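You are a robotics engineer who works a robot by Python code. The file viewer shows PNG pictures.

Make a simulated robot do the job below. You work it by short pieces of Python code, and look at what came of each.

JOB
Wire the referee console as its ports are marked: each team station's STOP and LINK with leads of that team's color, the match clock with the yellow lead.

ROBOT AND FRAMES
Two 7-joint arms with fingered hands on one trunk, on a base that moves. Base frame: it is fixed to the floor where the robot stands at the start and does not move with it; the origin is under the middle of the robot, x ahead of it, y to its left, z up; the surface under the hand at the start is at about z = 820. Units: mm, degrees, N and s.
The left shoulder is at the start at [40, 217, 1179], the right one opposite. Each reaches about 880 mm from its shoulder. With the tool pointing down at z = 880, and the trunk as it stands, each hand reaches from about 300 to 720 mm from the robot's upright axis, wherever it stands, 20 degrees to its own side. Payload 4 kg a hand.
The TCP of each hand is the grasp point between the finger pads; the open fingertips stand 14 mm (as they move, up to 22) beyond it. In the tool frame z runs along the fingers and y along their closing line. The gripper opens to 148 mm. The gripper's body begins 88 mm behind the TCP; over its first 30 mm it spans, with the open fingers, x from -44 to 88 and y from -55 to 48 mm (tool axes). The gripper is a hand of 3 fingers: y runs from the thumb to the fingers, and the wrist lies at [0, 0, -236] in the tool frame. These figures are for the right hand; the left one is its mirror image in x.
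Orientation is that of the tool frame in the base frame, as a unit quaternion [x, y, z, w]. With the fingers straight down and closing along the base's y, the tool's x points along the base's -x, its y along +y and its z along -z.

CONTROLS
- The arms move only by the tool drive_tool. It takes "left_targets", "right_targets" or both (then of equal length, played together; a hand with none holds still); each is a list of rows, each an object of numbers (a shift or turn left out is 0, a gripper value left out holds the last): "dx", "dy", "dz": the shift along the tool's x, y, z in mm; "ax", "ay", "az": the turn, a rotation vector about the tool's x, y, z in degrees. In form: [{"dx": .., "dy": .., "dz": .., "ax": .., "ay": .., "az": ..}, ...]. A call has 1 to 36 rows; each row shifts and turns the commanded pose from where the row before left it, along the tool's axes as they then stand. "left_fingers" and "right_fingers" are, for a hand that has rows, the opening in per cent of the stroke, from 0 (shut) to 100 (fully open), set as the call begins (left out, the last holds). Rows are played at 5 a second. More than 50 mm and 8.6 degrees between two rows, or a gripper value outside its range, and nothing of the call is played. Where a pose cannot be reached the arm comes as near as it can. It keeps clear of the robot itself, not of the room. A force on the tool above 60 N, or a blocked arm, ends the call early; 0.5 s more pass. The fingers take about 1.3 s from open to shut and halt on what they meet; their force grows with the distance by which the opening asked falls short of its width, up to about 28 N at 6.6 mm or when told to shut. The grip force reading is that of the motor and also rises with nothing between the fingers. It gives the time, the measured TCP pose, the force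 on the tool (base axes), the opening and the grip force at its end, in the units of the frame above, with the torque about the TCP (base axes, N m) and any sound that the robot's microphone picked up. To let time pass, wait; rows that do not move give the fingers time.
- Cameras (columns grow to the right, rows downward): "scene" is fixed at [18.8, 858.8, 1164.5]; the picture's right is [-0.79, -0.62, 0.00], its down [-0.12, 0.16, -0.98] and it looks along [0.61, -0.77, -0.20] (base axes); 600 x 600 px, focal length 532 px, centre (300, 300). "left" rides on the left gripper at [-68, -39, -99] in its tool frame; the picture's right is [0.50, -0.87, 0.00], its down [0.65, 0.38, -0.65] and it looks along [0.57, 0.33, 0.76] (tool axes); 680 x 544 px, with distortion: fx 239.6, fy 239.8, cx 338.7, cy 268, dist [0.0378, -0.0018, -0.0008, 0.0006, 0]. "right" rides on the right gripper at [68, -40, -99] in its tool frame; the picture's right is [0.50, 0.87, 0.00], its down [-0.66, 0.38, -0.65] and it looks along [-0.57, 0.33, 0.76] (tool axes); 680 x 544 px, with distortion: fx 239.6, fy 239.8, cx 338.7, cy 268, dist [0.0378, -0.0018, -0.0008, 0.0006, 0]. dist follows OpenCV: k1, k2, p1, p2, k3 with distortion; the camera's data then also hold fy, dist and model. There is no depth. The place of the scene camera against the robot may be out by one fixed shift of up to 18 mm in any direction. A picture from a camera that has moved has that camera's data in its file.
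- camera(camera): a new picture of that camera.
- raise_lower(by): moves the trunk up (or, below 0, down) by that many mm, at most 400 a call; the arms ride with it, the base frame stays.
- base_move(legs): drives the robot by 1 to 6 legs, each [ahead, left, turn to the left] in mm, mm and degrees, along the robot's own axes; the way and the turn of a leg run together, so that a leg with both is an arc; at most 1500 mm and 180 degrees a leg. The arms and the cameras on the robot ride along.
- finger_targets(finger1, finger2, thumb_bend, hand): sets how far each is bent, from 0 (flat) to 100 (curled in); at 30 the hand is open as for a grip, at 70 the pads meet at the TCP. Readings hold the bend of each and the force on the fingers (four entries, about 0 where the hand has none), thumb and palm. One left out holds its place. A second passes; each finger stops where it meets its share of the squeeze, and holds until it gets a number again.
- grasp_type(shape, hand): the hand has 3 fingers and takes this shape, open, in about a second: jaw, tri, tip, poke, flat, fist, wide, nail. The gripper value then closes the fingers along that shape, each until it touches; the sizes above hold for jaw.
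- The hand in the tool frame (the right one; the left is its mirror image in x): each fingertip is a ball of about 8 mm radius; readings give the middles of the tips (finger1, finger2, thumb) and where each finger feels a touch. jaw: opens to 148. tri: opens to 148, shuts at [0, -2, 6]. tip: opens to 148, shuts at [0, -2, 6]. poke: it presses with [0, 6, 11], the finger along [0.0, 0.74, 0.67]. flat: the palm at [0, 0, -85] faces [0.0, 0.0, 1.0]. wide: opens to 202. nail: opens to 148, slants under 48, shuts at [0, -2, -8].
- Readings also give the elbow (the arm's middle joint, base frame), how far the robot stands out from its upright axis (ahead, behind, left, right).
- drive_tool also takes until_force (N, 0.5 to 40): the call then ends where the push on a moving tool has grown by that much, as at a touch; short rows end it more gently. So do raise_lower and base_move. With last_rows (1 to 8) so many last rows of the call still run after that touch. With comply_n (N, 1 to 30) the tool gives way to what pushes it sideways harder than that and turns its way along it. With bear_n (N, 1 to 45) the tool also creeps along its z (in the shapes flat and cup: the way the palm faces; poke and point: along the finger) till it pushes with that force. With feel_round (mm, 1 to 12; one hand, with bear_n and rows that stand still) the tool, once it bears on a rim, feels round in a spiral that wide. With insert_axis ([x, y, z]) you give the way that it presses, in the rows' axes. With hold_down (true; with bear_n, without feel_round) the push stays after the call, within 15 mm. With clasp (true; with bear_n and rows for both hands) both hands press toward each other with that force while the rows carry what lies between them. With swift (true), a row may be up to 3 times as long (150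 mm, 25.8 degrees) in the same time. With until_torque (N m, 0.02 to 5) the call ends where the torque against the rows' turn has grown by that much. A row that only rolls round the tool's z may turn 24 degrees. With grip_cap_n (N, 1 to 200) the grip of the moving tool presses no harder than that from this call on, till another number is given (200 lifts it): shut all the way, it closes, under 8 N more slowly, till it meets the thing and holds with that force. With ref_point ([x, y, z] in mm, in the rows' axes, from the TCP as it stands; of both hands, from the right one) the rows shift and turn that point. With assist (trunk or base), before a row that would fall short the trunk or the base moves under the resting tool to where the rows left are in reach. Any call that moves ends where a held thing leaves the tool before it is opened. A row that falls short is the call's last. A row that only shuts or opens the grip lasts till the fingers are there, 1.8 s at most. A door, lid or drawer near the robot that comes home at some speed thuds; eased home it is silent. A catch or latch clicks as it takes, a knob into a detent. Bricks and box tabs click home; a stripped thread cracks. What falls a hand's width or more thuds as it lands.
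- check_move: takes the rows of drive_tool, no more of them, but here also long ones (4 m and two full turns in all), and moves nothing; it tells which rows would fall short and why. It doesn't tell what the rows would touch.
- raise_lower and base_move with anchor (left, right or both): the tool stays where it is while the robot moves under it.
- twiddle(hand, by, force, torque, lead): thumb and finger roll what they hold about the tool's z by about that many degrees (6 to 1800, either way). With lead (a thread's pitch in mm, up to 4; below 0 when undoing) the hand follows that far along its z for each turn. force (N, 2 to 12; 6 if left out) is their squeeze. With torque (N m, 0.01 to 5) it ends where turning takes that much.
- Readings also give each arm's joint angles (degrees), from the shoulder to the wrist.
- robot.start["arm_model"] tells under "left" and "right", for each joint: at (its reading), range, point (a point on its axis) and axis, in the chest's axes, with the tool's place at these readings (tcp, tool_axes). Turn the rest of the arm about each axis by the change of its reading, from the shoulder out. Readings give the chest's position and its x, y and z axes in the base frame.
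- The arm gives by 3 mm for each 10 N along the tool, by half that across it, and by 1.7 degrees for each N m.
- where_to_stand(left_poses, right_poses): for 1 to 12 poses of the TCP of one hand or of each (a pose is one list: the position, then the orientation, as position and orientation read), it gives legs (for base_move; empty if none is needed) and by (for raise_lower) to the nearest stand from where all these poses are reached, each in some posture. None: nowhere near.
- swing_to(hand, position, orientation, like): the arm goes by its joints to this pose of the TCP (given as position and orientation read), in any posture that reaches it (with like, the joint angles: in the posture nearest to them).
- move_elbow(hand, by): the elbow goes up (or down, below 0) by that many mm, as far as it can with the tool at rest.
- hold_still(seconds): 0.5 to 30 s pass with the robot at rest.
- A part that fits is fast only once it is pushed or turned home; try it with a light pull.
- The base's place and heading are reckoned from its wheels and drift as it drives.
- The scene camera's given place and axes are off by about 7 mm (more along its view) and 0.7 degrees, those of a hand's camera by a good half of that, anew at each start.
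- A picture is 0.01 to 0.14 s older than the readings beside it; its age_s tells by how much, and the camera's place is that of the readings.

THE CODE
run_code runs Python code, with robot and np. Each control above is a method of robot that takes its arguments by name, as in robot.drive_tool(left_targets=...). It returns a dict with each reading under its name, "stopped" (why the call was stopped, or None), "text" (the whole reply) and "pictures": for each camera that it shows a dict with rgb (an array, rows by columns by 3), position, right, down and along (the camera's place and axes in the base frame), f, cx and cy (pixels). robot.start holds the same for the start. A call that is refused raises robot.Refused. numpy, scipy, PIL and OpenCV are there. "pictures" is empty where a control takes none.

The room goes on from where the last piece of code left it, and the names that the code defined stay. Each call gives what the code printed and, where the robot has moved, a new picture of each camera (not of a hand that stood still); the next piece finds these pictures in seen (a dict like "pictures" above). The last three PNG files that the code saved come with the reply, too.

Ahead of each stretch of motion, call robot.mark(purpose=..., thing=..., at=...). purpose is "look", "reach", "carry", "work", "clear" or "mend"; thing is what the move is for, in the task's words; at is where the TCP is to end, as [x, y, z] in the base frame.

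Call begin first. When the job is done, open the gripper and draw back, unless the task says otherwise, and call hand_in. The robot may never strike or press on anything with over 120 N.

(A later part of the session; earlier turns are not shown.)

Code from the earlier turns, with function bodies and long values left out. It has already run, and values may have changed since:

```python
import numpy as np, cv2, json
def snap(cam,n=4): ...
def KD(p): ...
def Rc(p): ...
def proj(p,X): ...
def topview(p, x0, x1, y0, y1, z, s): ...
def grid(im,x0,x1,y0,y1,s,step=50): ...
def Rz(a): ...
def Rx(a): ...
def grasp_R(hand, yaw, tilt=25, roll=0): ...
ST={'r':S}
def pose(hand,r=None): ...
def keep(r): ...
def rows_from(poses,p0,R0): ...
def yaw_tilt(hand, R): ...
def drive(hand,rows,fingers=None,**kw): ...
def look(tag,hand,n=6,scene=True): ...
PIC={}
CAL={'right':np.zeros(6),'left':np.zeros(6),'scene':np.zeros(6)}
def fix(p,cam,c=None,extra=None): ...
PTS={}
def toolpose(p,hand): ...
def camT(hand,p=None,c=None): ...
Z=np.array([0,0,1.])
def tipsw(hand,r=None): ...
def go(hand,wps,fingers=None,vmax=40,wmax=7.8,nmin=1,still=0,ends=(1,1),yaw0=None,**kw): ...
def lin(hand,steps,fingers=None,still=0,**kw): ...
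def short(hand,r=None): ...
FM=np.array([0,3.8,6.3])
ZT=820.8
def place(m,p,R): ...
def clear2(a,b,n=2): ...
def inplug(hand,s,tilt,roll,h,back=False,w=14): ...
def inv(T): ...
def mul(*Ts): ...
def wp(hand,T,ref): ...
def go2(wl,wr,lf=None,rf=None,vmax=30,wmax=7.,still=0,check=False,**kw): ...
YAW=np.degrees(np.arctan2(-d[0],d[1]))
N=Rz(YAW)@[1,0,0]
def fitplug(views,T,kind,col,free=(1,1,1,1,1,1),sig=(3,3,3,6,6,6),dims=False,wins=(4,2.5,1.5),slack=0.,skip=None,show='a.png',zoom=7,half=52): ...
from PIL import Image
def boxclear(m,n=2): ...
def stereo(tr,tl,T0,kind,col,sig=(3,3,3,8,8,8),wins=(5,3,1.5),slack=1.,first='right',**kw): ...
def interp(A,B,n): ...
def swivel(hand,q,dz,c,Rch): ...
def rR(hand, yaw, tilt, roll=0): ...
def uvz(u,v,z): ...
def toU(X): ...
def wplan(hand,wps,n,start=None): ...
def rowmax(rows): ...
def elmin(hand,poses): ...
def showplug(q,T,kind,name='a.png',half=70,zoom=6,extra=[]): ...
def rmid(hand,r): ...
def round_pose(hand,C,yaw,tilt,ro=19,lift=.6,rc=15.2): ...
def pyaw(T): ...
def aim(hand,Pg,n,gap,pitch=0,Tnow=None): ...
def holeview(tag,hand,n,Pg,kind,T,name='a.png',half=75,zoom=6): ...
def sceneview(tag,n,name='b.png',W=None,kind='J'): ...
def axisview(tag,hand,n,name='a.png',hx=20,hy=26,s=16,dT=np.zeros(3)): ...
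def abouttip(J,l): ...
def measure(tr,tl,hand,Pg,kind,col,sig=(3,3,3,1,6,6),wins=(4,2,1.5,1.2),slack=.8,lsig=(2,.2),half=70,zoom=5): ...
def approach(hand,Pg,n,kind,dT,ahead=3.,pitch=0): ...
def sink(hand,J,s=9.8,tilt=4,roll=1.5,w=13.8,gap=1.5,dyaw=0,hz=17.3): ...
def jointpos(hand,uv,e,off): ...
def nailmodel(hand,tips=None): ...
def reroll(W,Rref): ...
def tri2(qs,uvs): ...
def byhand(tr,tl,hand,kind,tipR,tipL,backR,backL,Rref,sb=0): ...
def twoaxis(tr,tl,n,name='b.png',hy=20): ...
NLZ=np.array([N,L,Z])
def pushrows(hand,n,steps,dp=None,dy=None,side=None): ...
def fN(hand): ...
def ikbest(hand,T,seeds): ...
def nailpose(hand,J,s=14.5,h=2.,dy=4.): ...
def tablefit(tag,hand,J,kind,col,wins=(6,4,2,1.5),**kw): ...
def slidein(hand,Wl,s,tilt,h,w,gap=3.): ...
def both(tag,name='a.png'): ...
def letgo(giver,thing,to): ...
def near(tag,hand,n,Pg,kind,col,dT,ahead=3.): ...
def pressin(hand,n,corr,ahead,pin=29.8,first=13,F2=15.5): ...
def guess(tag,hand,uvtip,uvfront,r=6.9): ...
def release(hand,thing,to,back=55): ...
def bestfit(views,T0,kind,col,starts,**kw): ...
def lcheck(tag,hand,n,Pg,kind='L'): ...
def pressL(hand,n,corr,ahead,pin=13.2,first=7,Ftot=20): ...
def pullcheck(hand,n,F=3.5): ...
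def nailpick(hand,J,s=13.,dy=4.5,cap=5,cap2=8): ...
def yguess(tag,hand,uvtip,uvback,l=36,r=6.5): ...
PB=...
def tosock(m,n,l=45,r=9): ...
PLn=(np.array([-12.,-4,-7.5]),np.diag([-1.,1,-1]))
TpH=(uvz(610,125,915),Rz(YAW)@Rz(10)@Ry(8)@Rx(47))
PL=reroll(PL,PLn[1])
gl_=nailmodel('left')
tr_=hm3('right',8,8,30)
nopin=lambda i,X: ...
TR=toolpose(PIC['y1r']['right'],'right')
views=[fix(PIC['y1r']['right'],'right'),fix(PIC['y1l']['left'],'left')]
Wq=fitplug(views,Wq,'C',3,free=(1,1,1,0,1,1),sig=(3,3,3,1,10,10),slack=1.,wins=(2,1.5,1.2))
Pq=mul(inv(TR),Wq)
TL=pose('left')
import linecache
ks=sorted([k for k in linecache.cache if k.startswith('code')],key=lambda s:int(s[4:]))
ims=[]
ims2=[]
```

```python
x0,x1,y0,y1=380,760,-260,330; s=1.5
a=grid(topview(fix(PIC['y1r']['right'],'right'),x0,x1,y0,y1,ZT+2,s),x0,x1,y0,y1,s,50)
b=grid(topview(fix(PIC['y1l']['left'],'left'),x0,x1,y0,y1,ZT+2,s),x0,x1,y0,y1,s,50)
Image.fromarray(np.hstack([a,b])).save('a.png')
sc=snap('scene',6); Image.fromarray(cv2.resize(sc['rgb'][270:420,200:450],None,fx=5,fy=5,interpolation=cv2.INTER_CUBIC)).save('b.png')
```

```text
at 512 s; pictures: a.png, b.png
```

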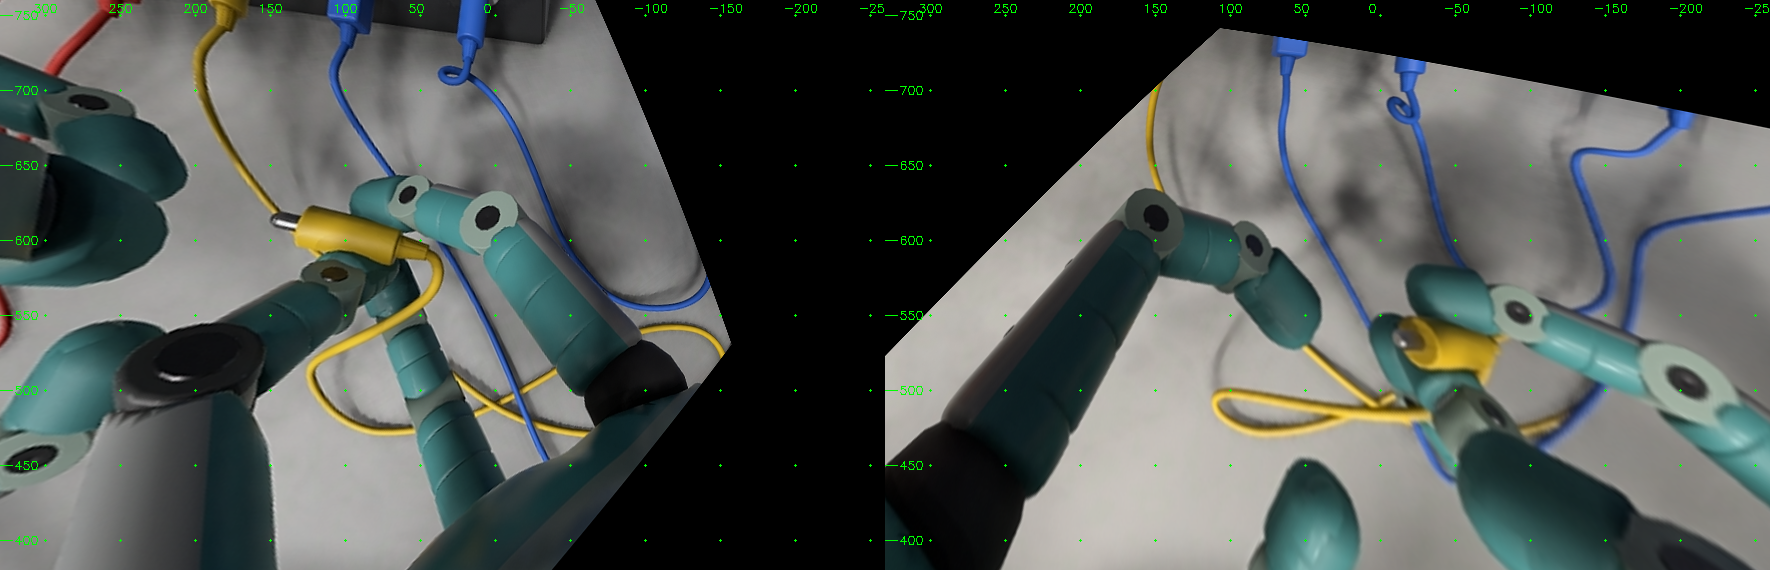

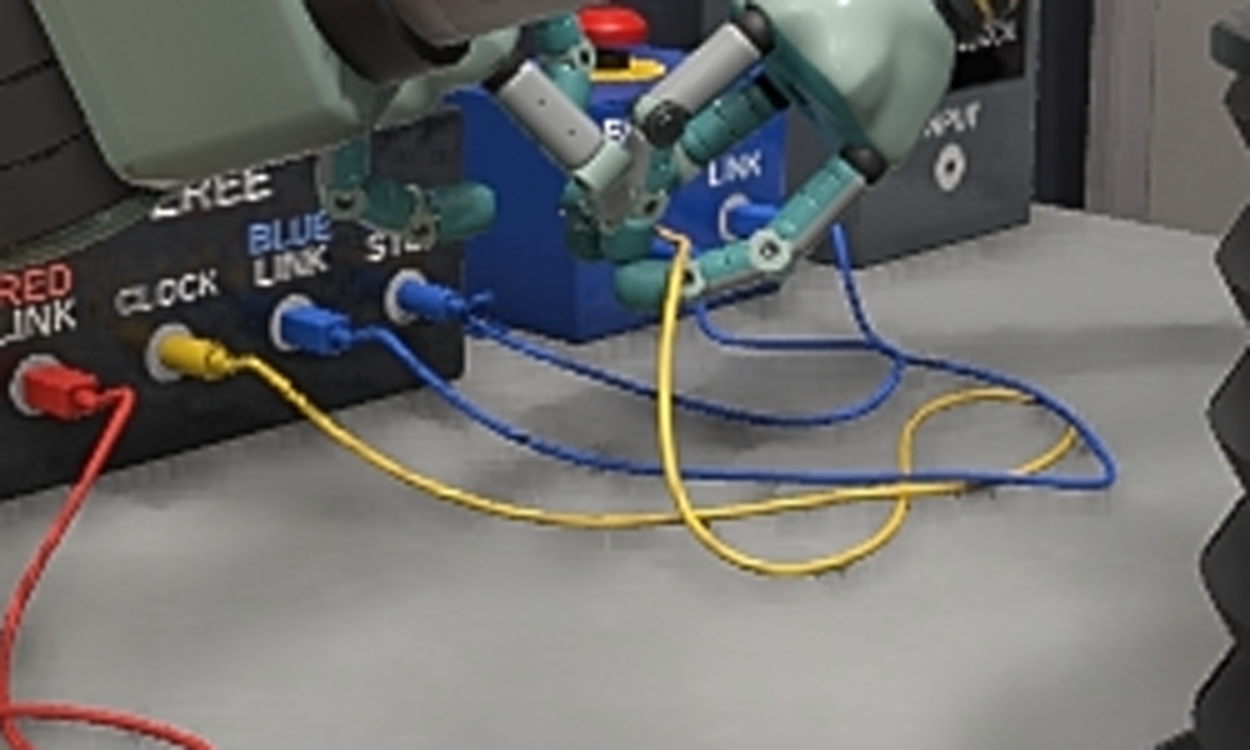

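```python
def onplane(q,uv,z):
    d=np.array(q['along'])+np.array(q['right'])*(uv[0]-q['cx'])/q['f']+np.array(q['down'])*(uv[1]-q['cy'])/q['f']; return np.array(q['position'])+d*(z-q['position'][2])/d[2]
qs=fix(sc,'scene') if 'scene' in CAL else sc
for uv in((245,423),(200,412),(235,416),(200,398),(355,384),(325,374)): print(uv,onplane(qs,uv,ZT+2))
Tdown=(np.array([528.,255.,ZT+26]),grasp_R('right',2,0,8)); Wd=mul(Tdown,Pq); print('plug',Wd[0],Wd[1][:,0])
wr=[(np.array([575.,110,905]),-4,16,33),(np.array([540.,215,878]),1,4,14),wp('right',Tdown,0)]
TL=pose('left'); wl=[(np.array([590.,210,1000]),22,-8,-38),(np.array([545.,380,1000]),50,-3,-25),(np.array([525.,470,975]),68,0,-15)]
pl,pr=go2(wl,wr,vmax=30,wmax=7,check=True); gl0=nailmodel('left'); trm=hm3('right',8,8,8)
print([clear2(place(gl0,*a),place(trm,*b),1)[0][1] for a,b in zip(pl,pr)]); print(elmin('left',pl),elmin('right',pr)); print([boxclear(place(gl0,*a),1)[0][0] for a in pl])
```

```text
(245, 423) [528.1 334.7 822.8]
(200, 412) [610.4 349.  822.8]
(235, 416) [557.4 326.1 822.8]
(200, 398) [653.6 310.7 822.8]
(355, 384) [487.6  96.9 822.8]
(325, 374) [559.8  87.  822.8]
plug [537.9 275.2 842.6] [-0.1  0.9 -0.4]
15 every row is in reach
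left fingertips at the last pose, as now bent (base frame): [[519.0, 499.0, 977.0], [501.0, 453.0, 977.0], [547.0, 462.0, 988.0]]
right fingertips at the last pose, as now bent (base frame): [[543.0, 257.0, 838.0], [519.0, 247.0, 838.0], [527.0, 252.0, 847.0]]
[23.2, 34.3, 46.8, 58.7, 70.7, 77.3, 83.6, 90.0, 97.0, 105.2, 114.2, 124.5, 135.5, 144.8, 147.0]
([530, 552, 573, 593, 613, 632, 649, 664, 676, 686, 694, 700, 704, 707, 708], array([  71.,   82.,  -64.,  123., -126.,  101.,   -5.]), np.float64(0.0), 20) ([-257, -243, -228, -212, -194, -174, -153, -131, -107, -83, -58, -34, -11, 10, 21], array([  74.,  -12.,  -86.,   70., -136.,  101.,  -50.]), np.float64(0.0), 11)
[92.2, 102.0, 114.6, 128.5, 141.9, 153.0, 166.7, 183.1, 202.4, 210.0, 219.1, 227.9, 230.1, 232.0, 233.3]
at 512 s; pictures: scene
```

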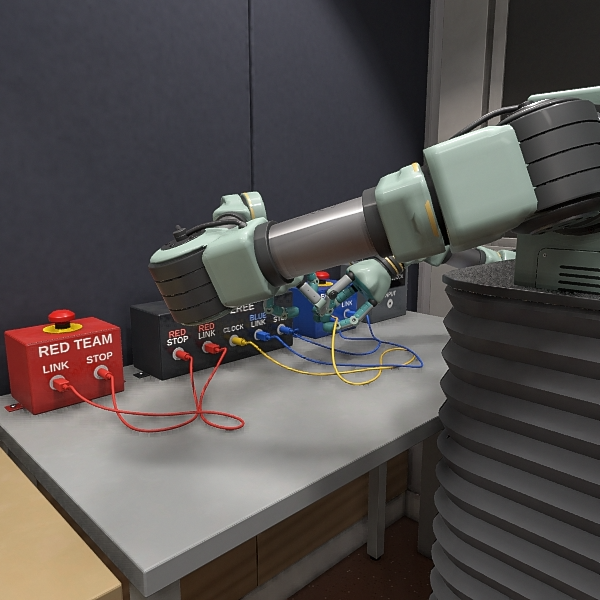

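```python
Tdown=(np.array([512.,232.,ZT+25]),grasp_R('right',2,0,8))
wr=[(np.array([570.,100,905]),-4,16,33),(np.array([526.,195,876]),1,4,14),wp('right',Tdown,0)]
wl=[(np.array([588.,200,995]),22,-8,-38),(np.array([540.,350,990]),50,-3,-27),(np.array([512.,425,965]),68,0,-18)]
pl,pr=go2(wl,wr,vmax=28,wmax=7,check=True); cl=[clear2(place(gl0,*a),place(trm,*b),1)[0][1] for a,b in zip(pl,pr)]; print(cl,elmin('left',pl)[1:],elmin('right',pr)[1:])
if min(cl)>20:
    robot.mark(purpose='mend',thing='second plug of the yellow lead: lay it down after it slewed in the pinch',at=Tdown[0].round().tolist())
    go2(wl,wr,vmax=28,wmax=7); short('right'); print(ST['r']['stopped'])
```

```text
15 every row is in reach
left fingertips at the last pose, as now bent (base frame): [[506.0, 454.0, 967.0], [487.0, 408.0, 967.0], [534.0, 417.0, 980.0]]
right fingertips at the last pose, as now bent (base frame): [[527.0, 234.0, 837.0], [502.0, 224.0, 837.0], [511.0, 229.0, 845.0]]
[23.0, 33.6, 43.9, 54.0, 64.4, 69.7, 74.8, 80.1, 85.9, 92.6, 100.1, 108.4, 117.5, 123.7, 124.2] (array([  68.,   79.,  -63.,  131., -131.,   99.,    7.]), np.float64(0.0), 13) (array([  73.,   -7.,  -86.,   79., -137.,  102.,  -47.]), np.float64(0.0), 16)
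t 516.1 stop: None | p [509.5 233.6 844.4] ytr [ 2.2 -0.2  8.3] F [0.4, -0.8, 0.0] mean None T [-0.01, 0.02, -0.01]
   bend [66.0, 67.0, 76.0] ff [6.5, 0.0, 0.0, 0.0, 9.7, 0.0] grip 8.7 tips [[15.0, -0.5, 7.7], [-8.7, 8.8, 7.8], [-0.1, 2.8, -1.3]]
   + right_touch [[17.2, 1.0, -0.7], None, [2.5, -0.4, -1.2]]
   + left joints allow a turn about the tool's z of [180.0, -170.0]
   + right joints allow a turn about the tool's z of [230.0, -140.0]
   + stops so far 1
None
at 516 s; pictures: scene, right, left
```

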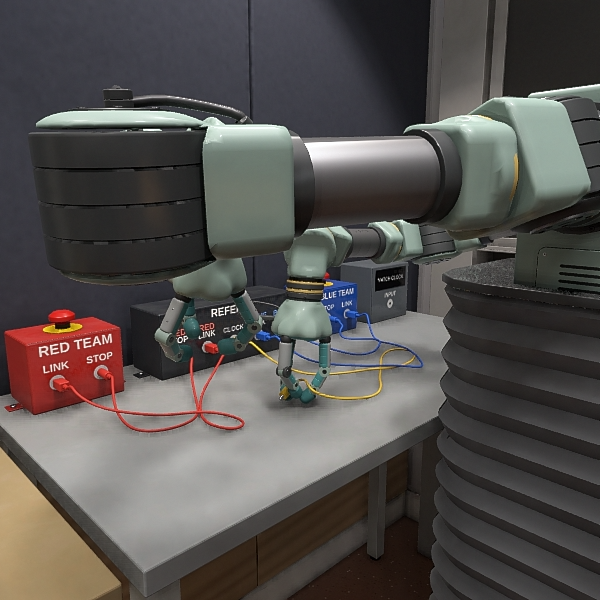

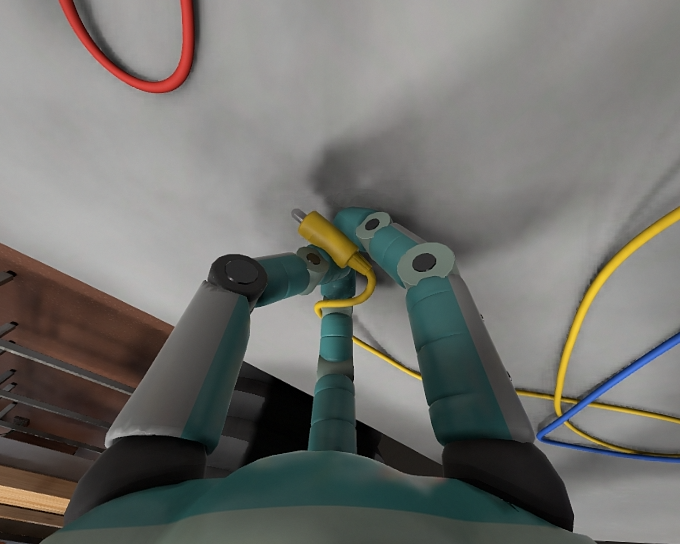

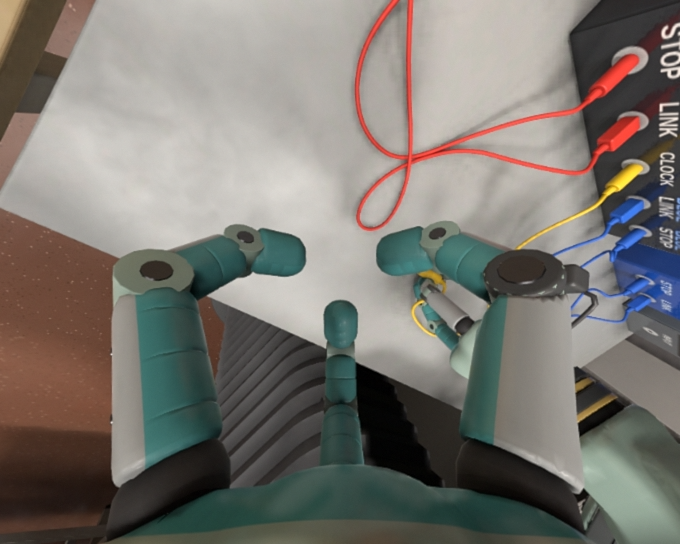

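```python
robot.mark(purpose='mend',thing='second plug of the yellow lead: let it go on the table',at=(pose('right')[0]+14*Z).round().tolist())
lin('right',[2.5*Z,3*Z,3*Z,2.5*Z,2*Z,1*Z],fingers=90); short('right')
```

```text
t 517.7 stop: None | p [510.8 232.3 858.4] ytr [ 2.2 -0.2  8.3] F [-0.6, -1.0, -0.1] mean None T [-0.02, 0.01, 0.01]
   bend [34.0, 34.0, 35.0] ff [0.1, 0.0, 0.1, 0.0, 0.1, 0.1] grip 0.0 tips [[64.2, 36.7, 6.1], [-63.6, 36.9, 5.8], [-0.5, -72.8, 6.2]]
   + right joints allow a turn about the tool's z of [230.0, -140.0]
   + stops so far 1
at 518 s; pictures: scene, right
```

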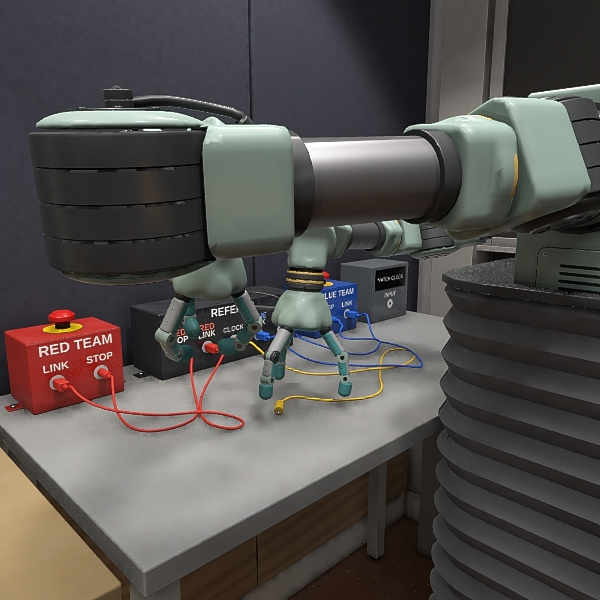

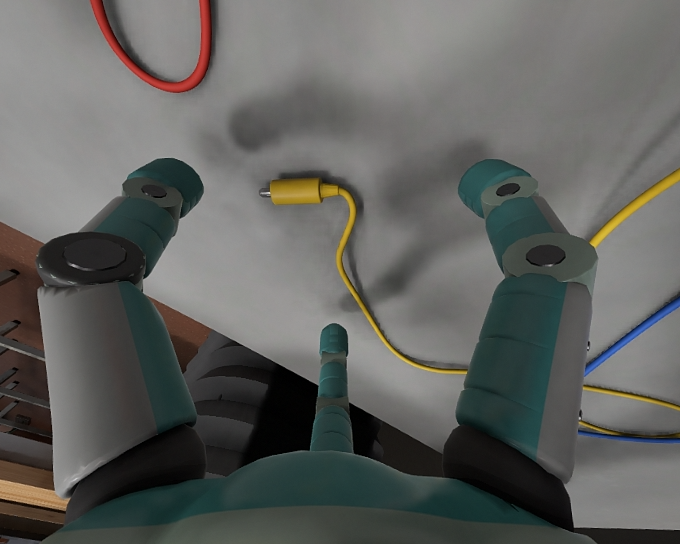

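```python
look('p15r','right',scene=False); q=fix(PIC['p15r']['right'],'right')
def ontab(q,uv,z):
    K,D=KD(q); a=cv2.undistortPoints(np.array([[uv]],float),K,np.array(D,float))[0,0]; d=Rc(q)@np.r_[a,1]; return np.array(q['position'])+d*(z-q['position'][2])/d[2]
a=ontab(q,(272,192),ZT+6.9); b=ontab(q,(321,190.5),ZT+6.9); print(a,b,np.linalg.norm(a-b))
J=(a,Rz(np.degrees(np.arctan2(*(a-b)[1::-1])))); J=tablefit('p15r','right',J,'C',3,wins=(4,2.5,1.5)); print(J[0],pyaw(J))
print('PL last',PL[0],PL[1][:,0]*57.3)
tr2=hm3('right',8,8,16)
for rollg in (86,90,95):
  g=place(gl_,*mul((np.zeros(3),Rx(-rollg)),inv(PL)))
  for s,tl in((20.5,35),(18,35),(18,32),(17,35)): print(rollg,s,tl,clear2(g,place(tr2,*inplug('right',s,tl,0,-1.5,w=13.8)),4))
```

```text
[510.2 276.9 827.7] [527.6 253.6 827.7] 29.063525961549825
fit n [120] rms px 0.54 d [-1.   0.1 -0.  -0.  -0.   0.4] +- [0.1 0.  0.  0.  0.  0.2]
[510.7 276.  827.7] 127.26751887547516
PL last [-15.3  -5.8  -6.8] [-57.1  -4.9   0.9]
86 20.5 35 [(('f2nail', 'f-0'), -0.6), (('thnail', 'f+0'), 0.5), (('f2_0', 'th0'), 0.7), (('f2_0', 'f-0'), 2.5)]
86 18 35 [(('f2nail', 'f-0'), 0.3), (('thnail', 'f+0'), 0.7), (('f1_0', 'thnail'), 1.2), (('th_0', 'th0'), 1.6)]
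86 18 32 [(('f2nail', 'f-0'), 0.3), (('thnail', 'f+0'), 0.7), (('f1_0', 'thnail'), 1.1), (('th_0', 'th0'), 1.4)]
86 17 35 [(('f2nail', 'f-0'), 0.5), (('thnail', 'f+0'), 0.5), (('f1_0', 'thnail'), 0.7), (('th_0', 'th0'), 1.2)]
90 20.5 35 [(('f2nail', 'f-0'), -0.9), (('f2_0', 'th0'), 1.1), (('thnail', 'f+0'), 1.2), (('f2_0', 'f-0'), 1.9)]
90 18 35 [(('f2nail', 'f-0'), -0.1), (('th_0', 'th0'), 0.9), (('thnail', 'f+0'), 1.3), (('f1_0', 'thnail'), 1.8)]
90 18 32 [(('f2nail', 'f-0'), -0.1), (('th_0', 'th0'), 0.7), (('thnail', 'f+0'), 1.3), (('f1_0', 'thnail'), 1.7)]
90 17 35 [(('f2nail', 'f-0'), 0.1), (('th_0', 'th0'), 0.5), (('thnail', 'f+0'), 1.2), (('f1_0', 'thnail'), 1.3)]
95 20.5 35 [(('f2nail', 'f-0'), -1.5), (('f2_0', 'f-0'), 1.2), (('th_0', 'th0'), 1.5), (('f2_0', 'th0'), 1.5)]
95 18 35 [(('f2nail', 'f-0'), -0.8), (('th_0', 'th0'), 0.1), (('f1nail', 'f+nail'), 1.9), (('f2_0', 'f-0'), 2.1)]
95 18 32 [(('f2nail', 'f-0'), -0.7), (('th_0', 'th0'), -0.2), (('f1nail', 'f+nail'), 1.6), (('f2_0', 'f-0'), 2.1)]
95 17 35 [(('th_0', 'th0'), -0.4), (('f2nail', 'f-0'), -0.3), (('f1nail', 'f+nail'), 1.8), (('thnail', 'f+0'), 2.0)]
at 518 s; pictures: a.png
```

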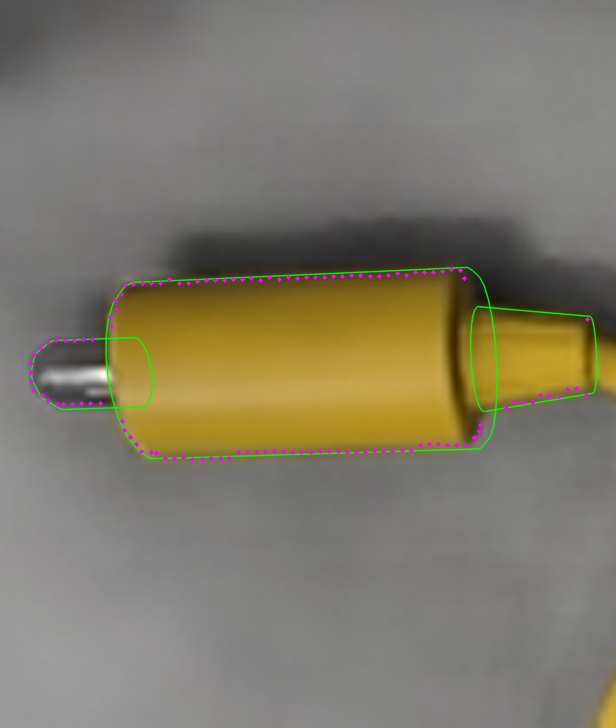

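```python
SS,TT=18.,34.
TB=mul(TpH,inplug('right',SS,TT,0,-1.5,w=13.8)); Pn_,Rn_=nailpose('left',J,14.2); yw=pyaw(J)
wr=[(np.array([518.,195,905]),2,4,14),(np.array([545.,70,950]),3,18,34),wp('right',(TB[0]-85*TB[1][:,2],TB[1]),0)]
wl=[(np.array([512.,385,950]),92,0,-12),(Pn_+np.array([0,12,72]),118,0,-2),(Pn_+50*Z,yw,0,0)]
pl,pr=go2(wl,wr,vmax=28,wmax=7,check=True); tro=hm3('right',73,73,73)
cl=[clear2(place(gl0,*a),place(tro,*b),1)[0][1] for a,b in zip(pl,pr)]; el=elmin('left',pl+[(Pn_,Rn_)]); er=elmin('right',pr); print(cl,el[1:],er[1:],min(er[0]),min(boxclear(place(tro,*b))[0] for b in pr))
if min(cl)>20 and el[2]<1 and er[2]<1:
    robot.mark(purpose='reach',thing='second plug of the yellow lead',at=Pn_.round().tolist())
    go2(wl,wr,lf=18,vmax=28,wmax=7); short('left'); short('right')
    look('p16l','left',scene=False); J=tablefit('p16l','left',J,'C',3,wins=(8,5,3,1.5)); print(J[0],pyaw(J))
```

```text
12 every row is in reach
left fingertips at the last pose, as now bent (base frame): [[490.0, 272.0, 881.0], [520.0, 233.0, 881.0], [538.0, 279.0, 881.0]]
right fingertips at the last pose, as now bent (base frame): [[617.0, -66.0, 957.0], [504.0, -18.0, 923.0], [569.0, 34.0, 1020.0]]
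[106.3, 103.9, 103.8, 106.0, 105.8, 101.3, 102.0, 107.5, 118.1, 136.4, 157.0, 169.9] (array([  56.,   41.,  -67.,  114., -156.,  123.,   69.]), np.float64(0.0), 8) (array([  52.,   43.,  -49.,  117., -128.,   72.,  -43.]), np.float64(0.0), 18) -316 (102.9, 'blue', 'f+nail')
t 521.2 stop: None | p [515.7 261.3 873.2] ytr [127.3   0.2  -0.3] F [-0.5, -0.1, -0.6] mean None T [0.01, 0.01, 0.01]
   bend [68.0, 68.0, 56.0] ff [0.0, 0.1, 0.0, 0.0, 0.0, 0.0] grip 0.0 tips [[-18.2, 10.1, -7.5], [18.7, 9.6, -8.4], [0.4, -21.7, -8.3]]
   + left joints allow a turn about the tool's z of [270.0, -110.0]
   + right joints allow a turn about the tool's z of [250.0, -230.0]
   + stops so far 1
t 521.2 stop: None | p [561.  -21.9 970.5] ytr [-6.  22.7 46. ] F [-0.3, -0.1, 0.6] mean None T [-0.02, 0.01, 0.01]
   bend [34.0, 34.0, 35.0] ff [0.1, 0.0, 0.1, 0.0, 0.0, 0.1] grip 0.1 tips [[64.2, 36.7, 6.1], [-63.6, 36.9, 5.8], [-0.5, -72.8, 6.2]]
   + left joints allow a turn about the tool's z of [270.0, -110.0]
   + right joints allow a turn about the tool's z of [250.0, -230.0]
   + stops so far 1
fit n [94] rms px 0.87 d [-0.7 -1.5 -0.   0.  -0.  -1.4] +- [0.1 0.1 0.  0.  0.  0.3]
[512.3 276.3 827.7] 125.90209591236074
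at 521 s; pictures: scene, right, left, a.png
```

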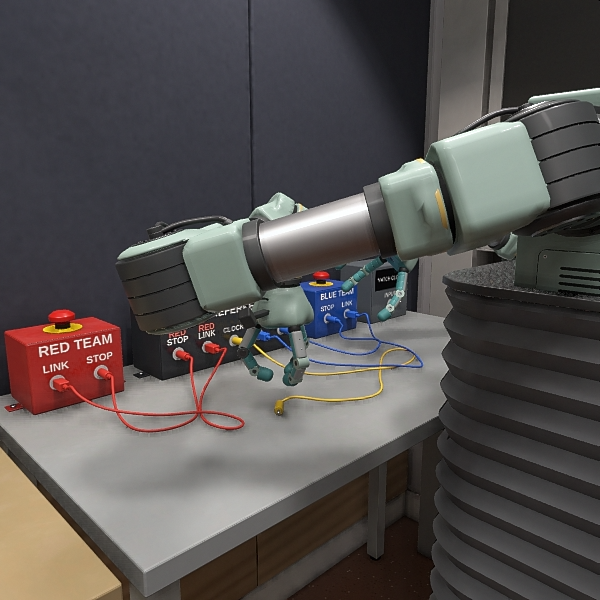

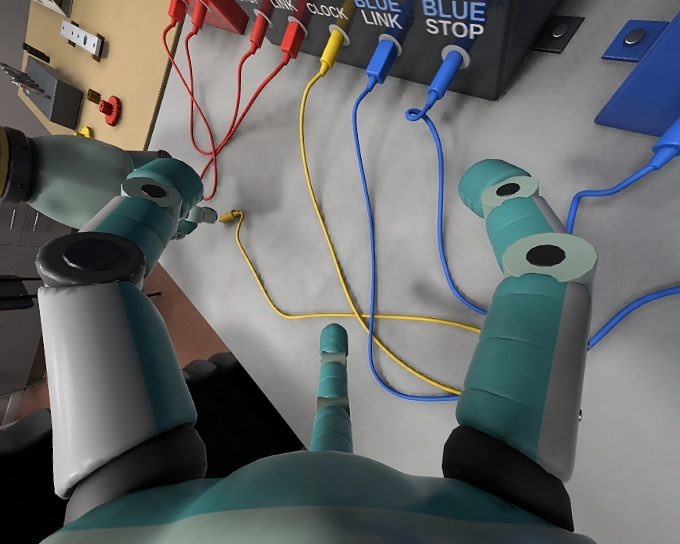

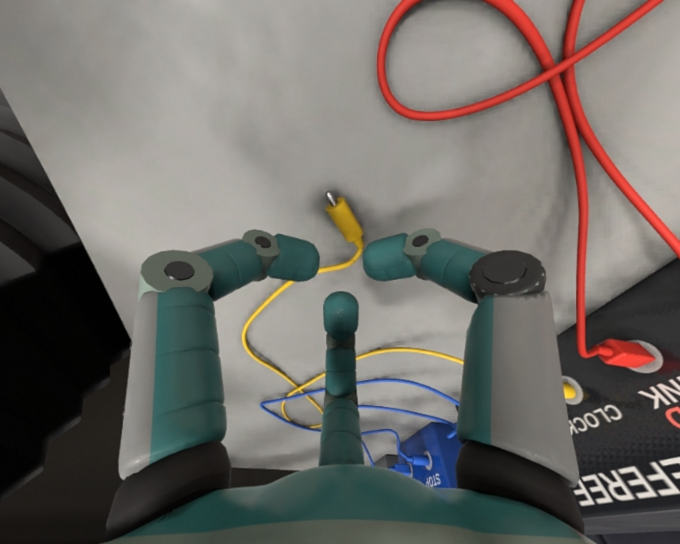

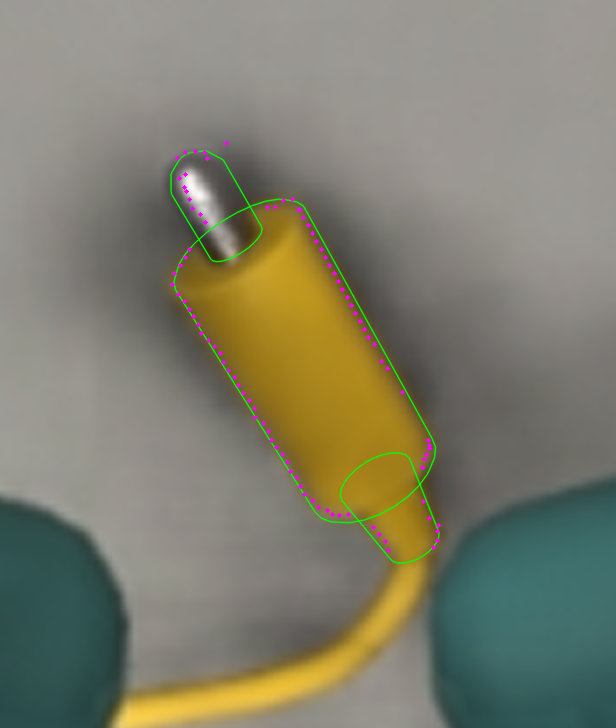

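```python
nailpick('left',J,s=13.4,dy=4.5,cap2=7)
look('p17l','left',scene=False); vq=[camT('left',PIC['p17l']['left'])]
PL=bestfit(vq,(np.array([-13.5,-4.,-7.4]),PLn[1]),'C',3,[(x,y,0,0,a) for x,y,a in((0,0,0),(-2,0,0),(2,0,0),(-2,1,4),(-4,2,9),(-4,2,13),(2,-1,-4),(3,-2,-9),(0,1,2),(0,-1,-2))],free=(1,1,1,0,1,1),sig=(1.5,1,.4,1,3,3),wins=(2.5,1.5)); print(PL[0],PL[1][:,0]*57.3)
showplug(vq[0],PL,'C','a.png',half=55,zoom=7)
```

```text
t 523.8 stop None at [477.  330.8 819.4] F(NLZ) [-0.1 -0.   0.6] ff [0.1, 0.0, 0.0, 0.1, 1.5, 0.0]
height -1.3999999999999773 [[  5.3  13.6  -0.8]
 [-31.6  13.    0.2]
 [-13.3 -18.3  -0.1]]
t 525.1 stop None at [476.1 330.  818.8] F(NLZ) [ 0.8 -0.2  2.4] ff [1.2, 3.0, 0.0, 0.1, 4.8, 0.1]
t 526.5 stop: None | p [515.6 263.7 842.8] ytr [126.    0.1   0.2] F [-0.4, 0.4, 0.1] mean None T [-0.01, 0.04, 0.0]
   bend [72.0, 71.0, 58.0] ff [1.9, 3.2, 0.1, 0.1, 4.6, 0.0] grip 4.9 tips [[-12.1, 8.2, -10.2], [13.4, 8.9, -8.7], [0.1, -16.5, -7.8]]
   + left_touch [[-11.5, 1.5, -10.1], [11.8, 4.1, -7.8], [-0.1, -10.9, -7.8]]
   + left joints allow a turn about the tool's z of [270.0, -110.0]
   + stops so far 1
[(48, '0.28'), (52, '0.33'), (51, '0.33'), (50, '0.47'), (45, '0.54'), (35, '0.61'), (46, '0.84'), (23, '0.69'), (38, '0.97'), (32, '0.92')]
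[-13.3  -2.9  -7.5] [-57.   -2.4  -5. ]
at 527 s; pictures: scene, left, a.png
```

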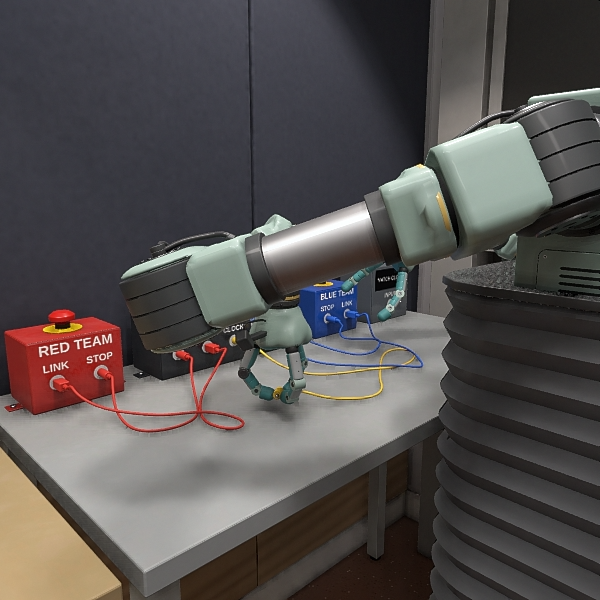

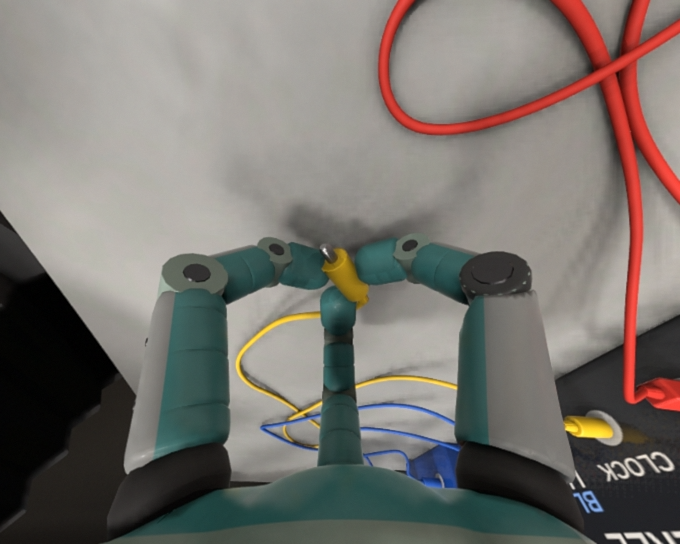

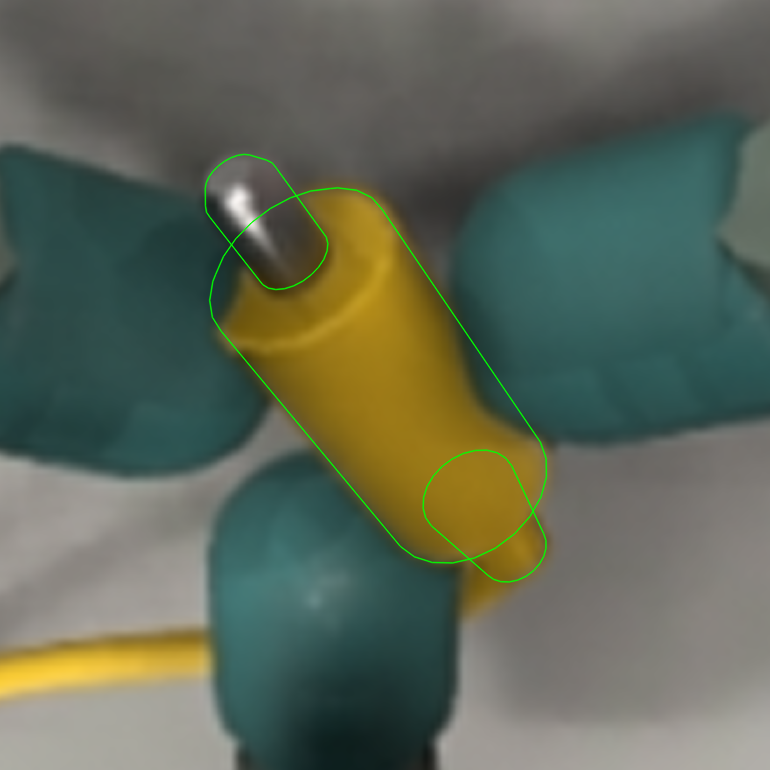

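```python
PL=reroll(PL,PLn[1]); gl_=nailmodel('left')
TA=mul(TpH,(np.zeros(3),Rx(-89)),inv(PL))
wl=[(np.array([525.,235,888]),100,0,-4),(np.array([560.,150,925]),50,-4,-24),wp('left',TA,0)]; wr=[wp('right',(TB[0]-70*TB[1][:,2],TB[1]),0)]
pl,pr=go2(wl,wr,vmax=28,wmax=7,check=True); cl=[clear2(place(gl_,*a),place(tr_,*b),1)[0][1] for a,b in zip(pl,pr)]; e=elmin('left',pl); print(min(cl),e[1:],min(boxclear(place(gl_,*a))[0] for a in pl),np.array(yaw_tilt('left',TA[1])))
if min(cl)>20 and e[2]<1:
    robot.mark(purpose='carry',thing='second plug of the yellow lead',at=TA[0].round().tolist())
    keep(robot.finger_targets(finger1=70,finger2=70,thumb_bend=58,hand='right'))
    go2(wl,wr,vmax=28,wmax=7); short('left'); short('right')
    look('h30r','right'); look('h30l','left',scene=False)
    W=stereo('h30r','h30l',mul(toolpose(PIC['h30l']['left'],'left'),PL),'C',3,wins=(2.5,2,1.5),sig=(1.5,1.5,1,1,4,4),first='left'); Pn2=mul(inv(toolpose(PIC['h30l']['left'],'left')),W); print(Pn2[0],Pn2[1][:,0]*57.3)
```

```text
19 every row is in reach
left fingertips at the last pose, as now bent (base frame): [[620.0, 51.0, 909.0], [595.0, 51.0, 914.0], [612.0, 31.0, 927.0]]
right fingertips at the last pose, as now bent (base frame): [[625.0, -55.0, 946.0], [512.0, -6.0, 912.0], [577.0, 45.0, 1010.0]]
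30.0 (array([  68.,   24.,  -68.,   79., -102.,   80.,  -54.]), np.float64(0.0), 16) (47.3, 'con', 'cam') [ 12.5 -17.7 -40.8]
t 532.9 stop: None | p [608.1  40.3 909.4] ytr [ 12.5 -18.  -41.2] F [-0.9, -1.1, -0.2] mean None T [0.01, 0.01, -0.03]
   bend [72.0, 71.0, 58.0] ff [1.8, 3.2, 0.0, 0.0, 4.5, 0.0] grip 4.6 tips [[-12.1, 8.2, -10.2], [13.4, 8.9, -8.7], [0.1, -16.5, -7.8]]
   + left_touch [[-10.9, 2.0, -10.3], [10.9, 3.4, -7.8], [-0.4, -11.5, -7.3]]
   + left joints allow a turn about the tool's z of [110.0, -230.0]
   + right joints allow a turn about the tool's z of [250.0, -230.0]
   + stops so far 1
t 532.9 stop: None | p [568.5 -12.6 959.8] ytr [-6.3 22.5 46.4] F [-0.3, -0.2, -0.6] mean None T [0.0, -0.02, 0.01]
   bend [70.0, 69.0, 58.0] ff [0.1, 0.0, 0.0, 0.0, 0.0, 0.1] grip 0.1 tips [[8.1, 4.2, 5.9], [-8.3, 4.0, 6.3], [-0.2, -32.5, 5.2]]
   + left_touch [[-10.9, 2.0, -10.3], [10.9, 3.4, -7.8], [-0.4, -11.5, -7.3]]
   + left joints allow a turn about the tool's z of [110.0, -230.0]
   + right joints allow a turn about the tool's z of [250.0, -230.0]
   + stops so far 1
fit n [48, 27] rms px 0.62 d [ 0.8 -0.4  1.1  0.2 -0.8 -0.4] +- [0.4 0.2 0.6 1.  0.4 0.3] shift [[1.5 0.4 0.2]]
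[-14.   -3.3  -8.7] [-56.9  -2.8  -5.9]
at 533 s; pictures: scene, right, left, a.png
```

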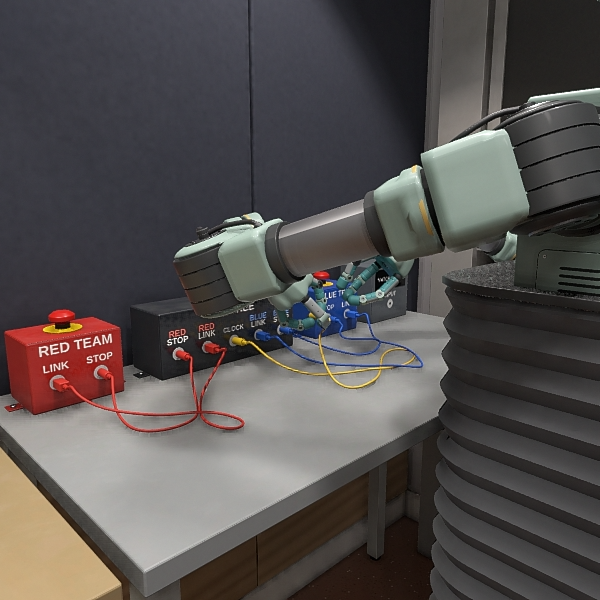

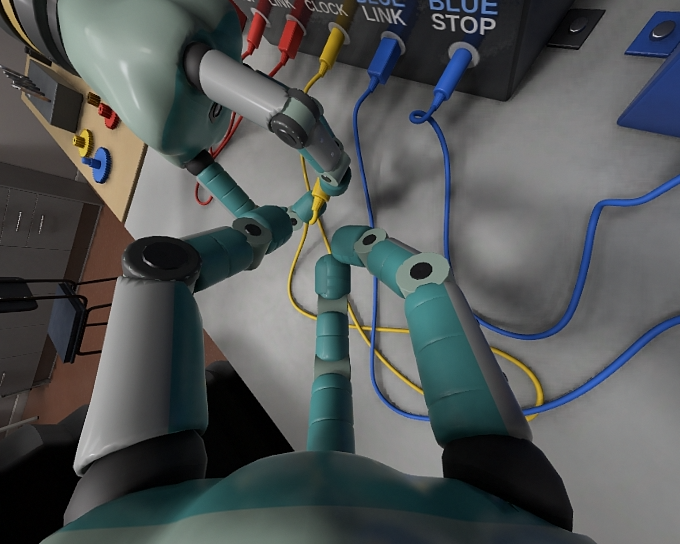

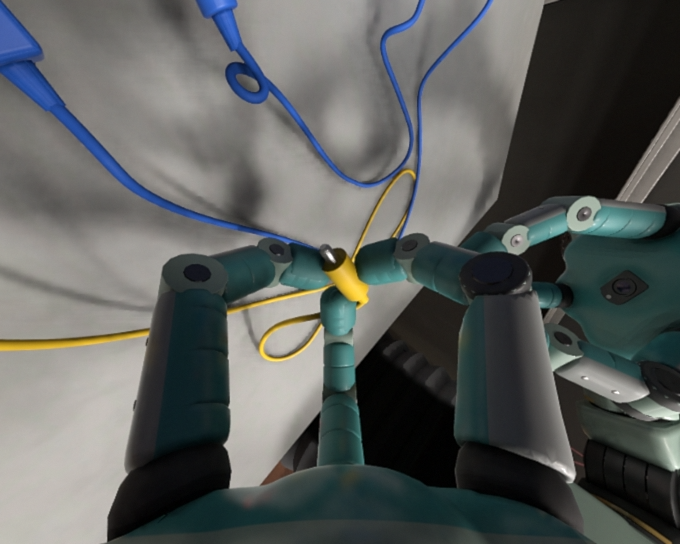

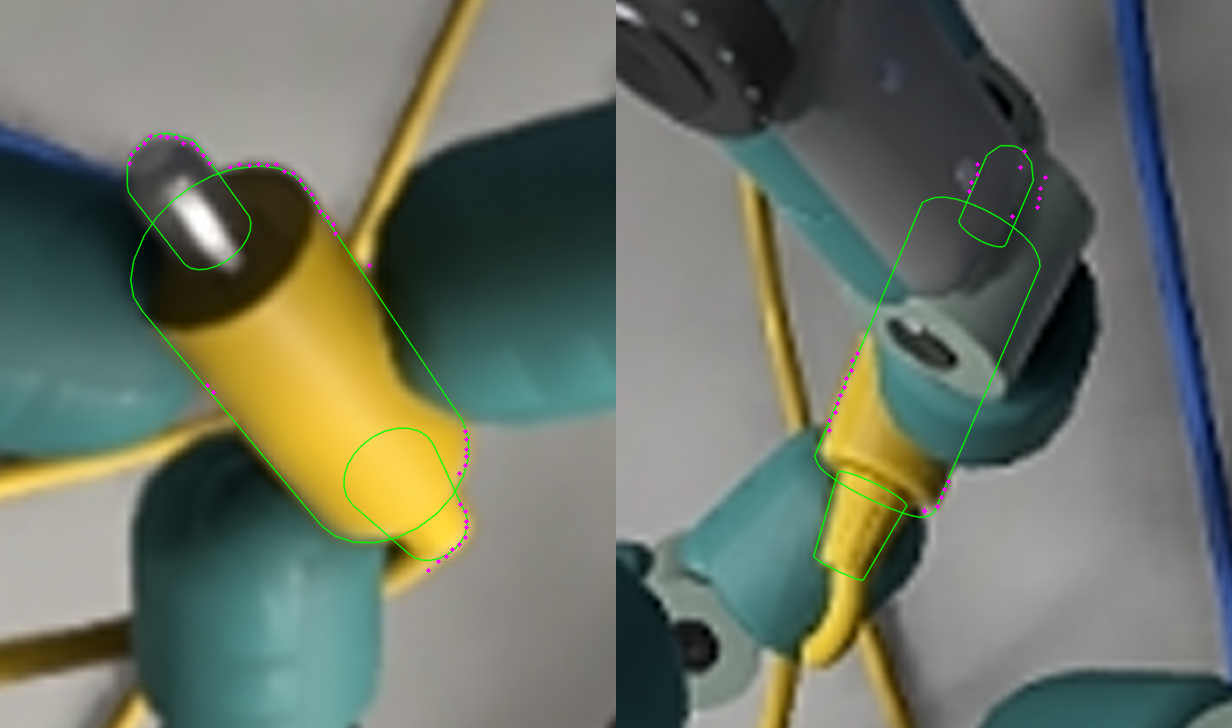

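```python
W0=(W[0]+np.array([1.5,.4,.2]),W[1])
Wr=fitplug([fix(PIC['h30r']['right'],'right')],reroll(W0,TpH[1]),'C',3,free=(1,1,1,0,0,0),sig=(2,2,.7,1,1,1),wins=(3,2,1.5),skip=nopin,show='b.png'); print(Wr[0]-W[0])
TB=mul(Wr,inplug('right',SS,TT,0,-1.5,w=13.8))
gW=place(gl_,*toolpose(PIC['h30l']['left'],'left')); print(clear2(gW,place(tr2,*mul(reroll(W,TpH[1]),inplug('right',SS,TT,0,-1.5,w=13.8))),4))
robot.mark(purpose='reach',thing='second plug of the yellow lead',at=TB[0].round().tolist())
go('right',[wp('right',(TB[0]-22*TB[1][:,2]-3.5*Wr[1][:,1],TB[1]),0)],vmax=17)
look('h31r','right',scene=False); look('h31l','left',scene=False)
Wr2=fitplug([fix(PIC['h31r']['right'],'right')],Wr,'C',3,free=(1,1,1,0,0,0),sig=(2,2,1,1,1,1),wins=(3,2,1.5),skip=nopin); print((Wr2[0]-Wr[0])@Wr[1],(tipsw('right')-Wr2[0])@Wr2[1])
```

```text
fit n [16] rms px 0.49 d [ 1.3 -0.   0.1  0.   0.   0. ] +- [0.5 0.1 0.7 0.  0.  0. ]
[2.8 0.4 0.1]
[(('thnail', 'f+0'), -0.9), (('f2nail', 'f-0'), 0.2), (('f2_0', 'th0'), 0.5), (('th_0', 'f+0'), 2.0)]
fit n [8] rms px 0.62 d [-1.5 -0.4  0.3 -0.   0.   0. ] +- [0.3 0.2 1.1 0.  0.  0. ]
[-1.5 -0.4  0.3] [[-22.6 -16.1  21.2]
 [-36.  -15.8  11.6]
 [-29.7  20.7  17.2]]
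at 535 s; pictures: scene, right, b.png, a.png
```

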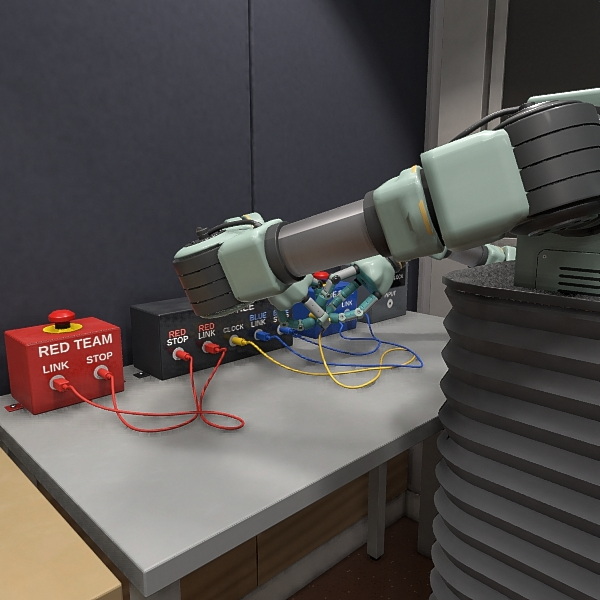

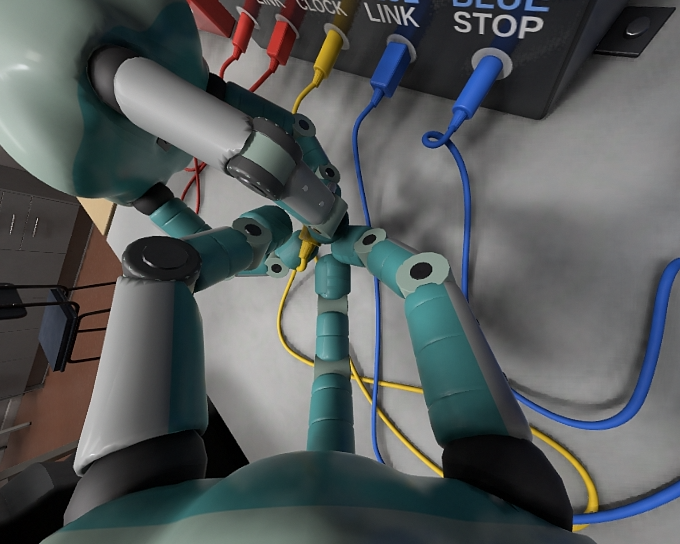

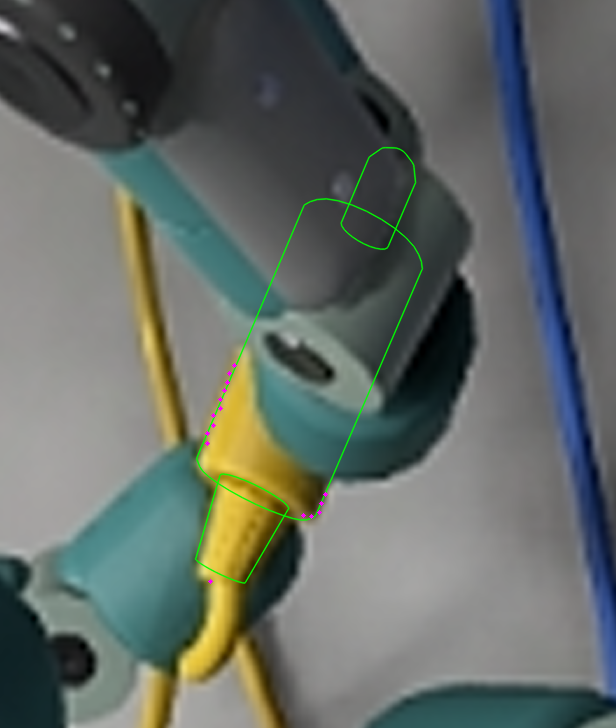

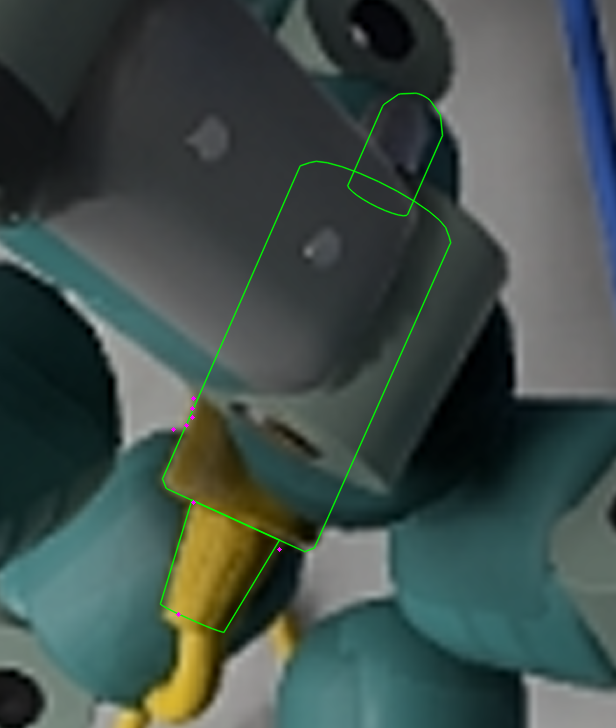

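```python
Wr=(Wr2[0]+.3*Wr2[1][:,0],Wr2[1]); TB=mul(Wr,inplug('right',SS,TT,0,-1.5,w=13.8)); sd=-Wr[1][:,1]
p,R=pose('right'); a=TB[0]+2.5*sd
drive('right',rows_from([(p+(a-p)*t,TB[1]) for t in (.25,.5,.7,.87,1)],p,R),until_force=1.5)
p,R=pose('right'); print('off',(p-TB[0])@Wr[1],ST['r']['stopped'],ST['r']['right_finger forces'])
if not ST['r']['stopped']:
    drive('right',rows_from([(p+(TB[0]-p)*t,TB[1]) for t in (.55,1)],p,R),until_force=1.5)
print('off',(pose('right')[0]-TB[0])@Wr[1],ST['r']['stopped'],ST['r']['right_finger forces'],ST['r']['left_finger forces'],'tips',(tipsw('right')-Wr[0])@Wr[1],ST['r'].get('right_touch')); both('h32')
Wr3=fitplug([fix(PIC['h32r']['right'],'right')],Wr,'C',3,free=(1,1,1,0,0,0),sig=(2,2,1,1,1,1),wins=(3,2,1.5),skip=nopin,show='b.png'); print((Wr3[0]-Wr[0])@Wr[1],(tipsw('right')-Wr3[0])@Wr3[1])
```

```text
off [-0.8 -1.1 -0.3] None [0.1, 0.0, 0.0, 0.0, 0.0, 0.0]
off [ 2.  -0.9  0.9] None [0.0, 0.1, 0.0, 0.1, 0.1, 0.0] [2.1, 3.2, 0.0, 0.0, 4.9, 0.1] tips [[ -9.5 -13.6   4.2]
 [-23.  -13.5  -5.2]
 [-17.   23.    0. ]] None
fit n [9] rms px 0.89 d [-0.5 -1.   0.1 -0.   0.   0. ] +- [0.3 0.3 1.  0.  0.  0. ]
[-0.5 -1.   0.1] [[ -9.  -12.6   4.1]
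 [-22.5 -12.4  -5.3]
 [-16.5  24.1  -0.1]]
at 537 s; pictures: scene, right, a.png, b.png
```

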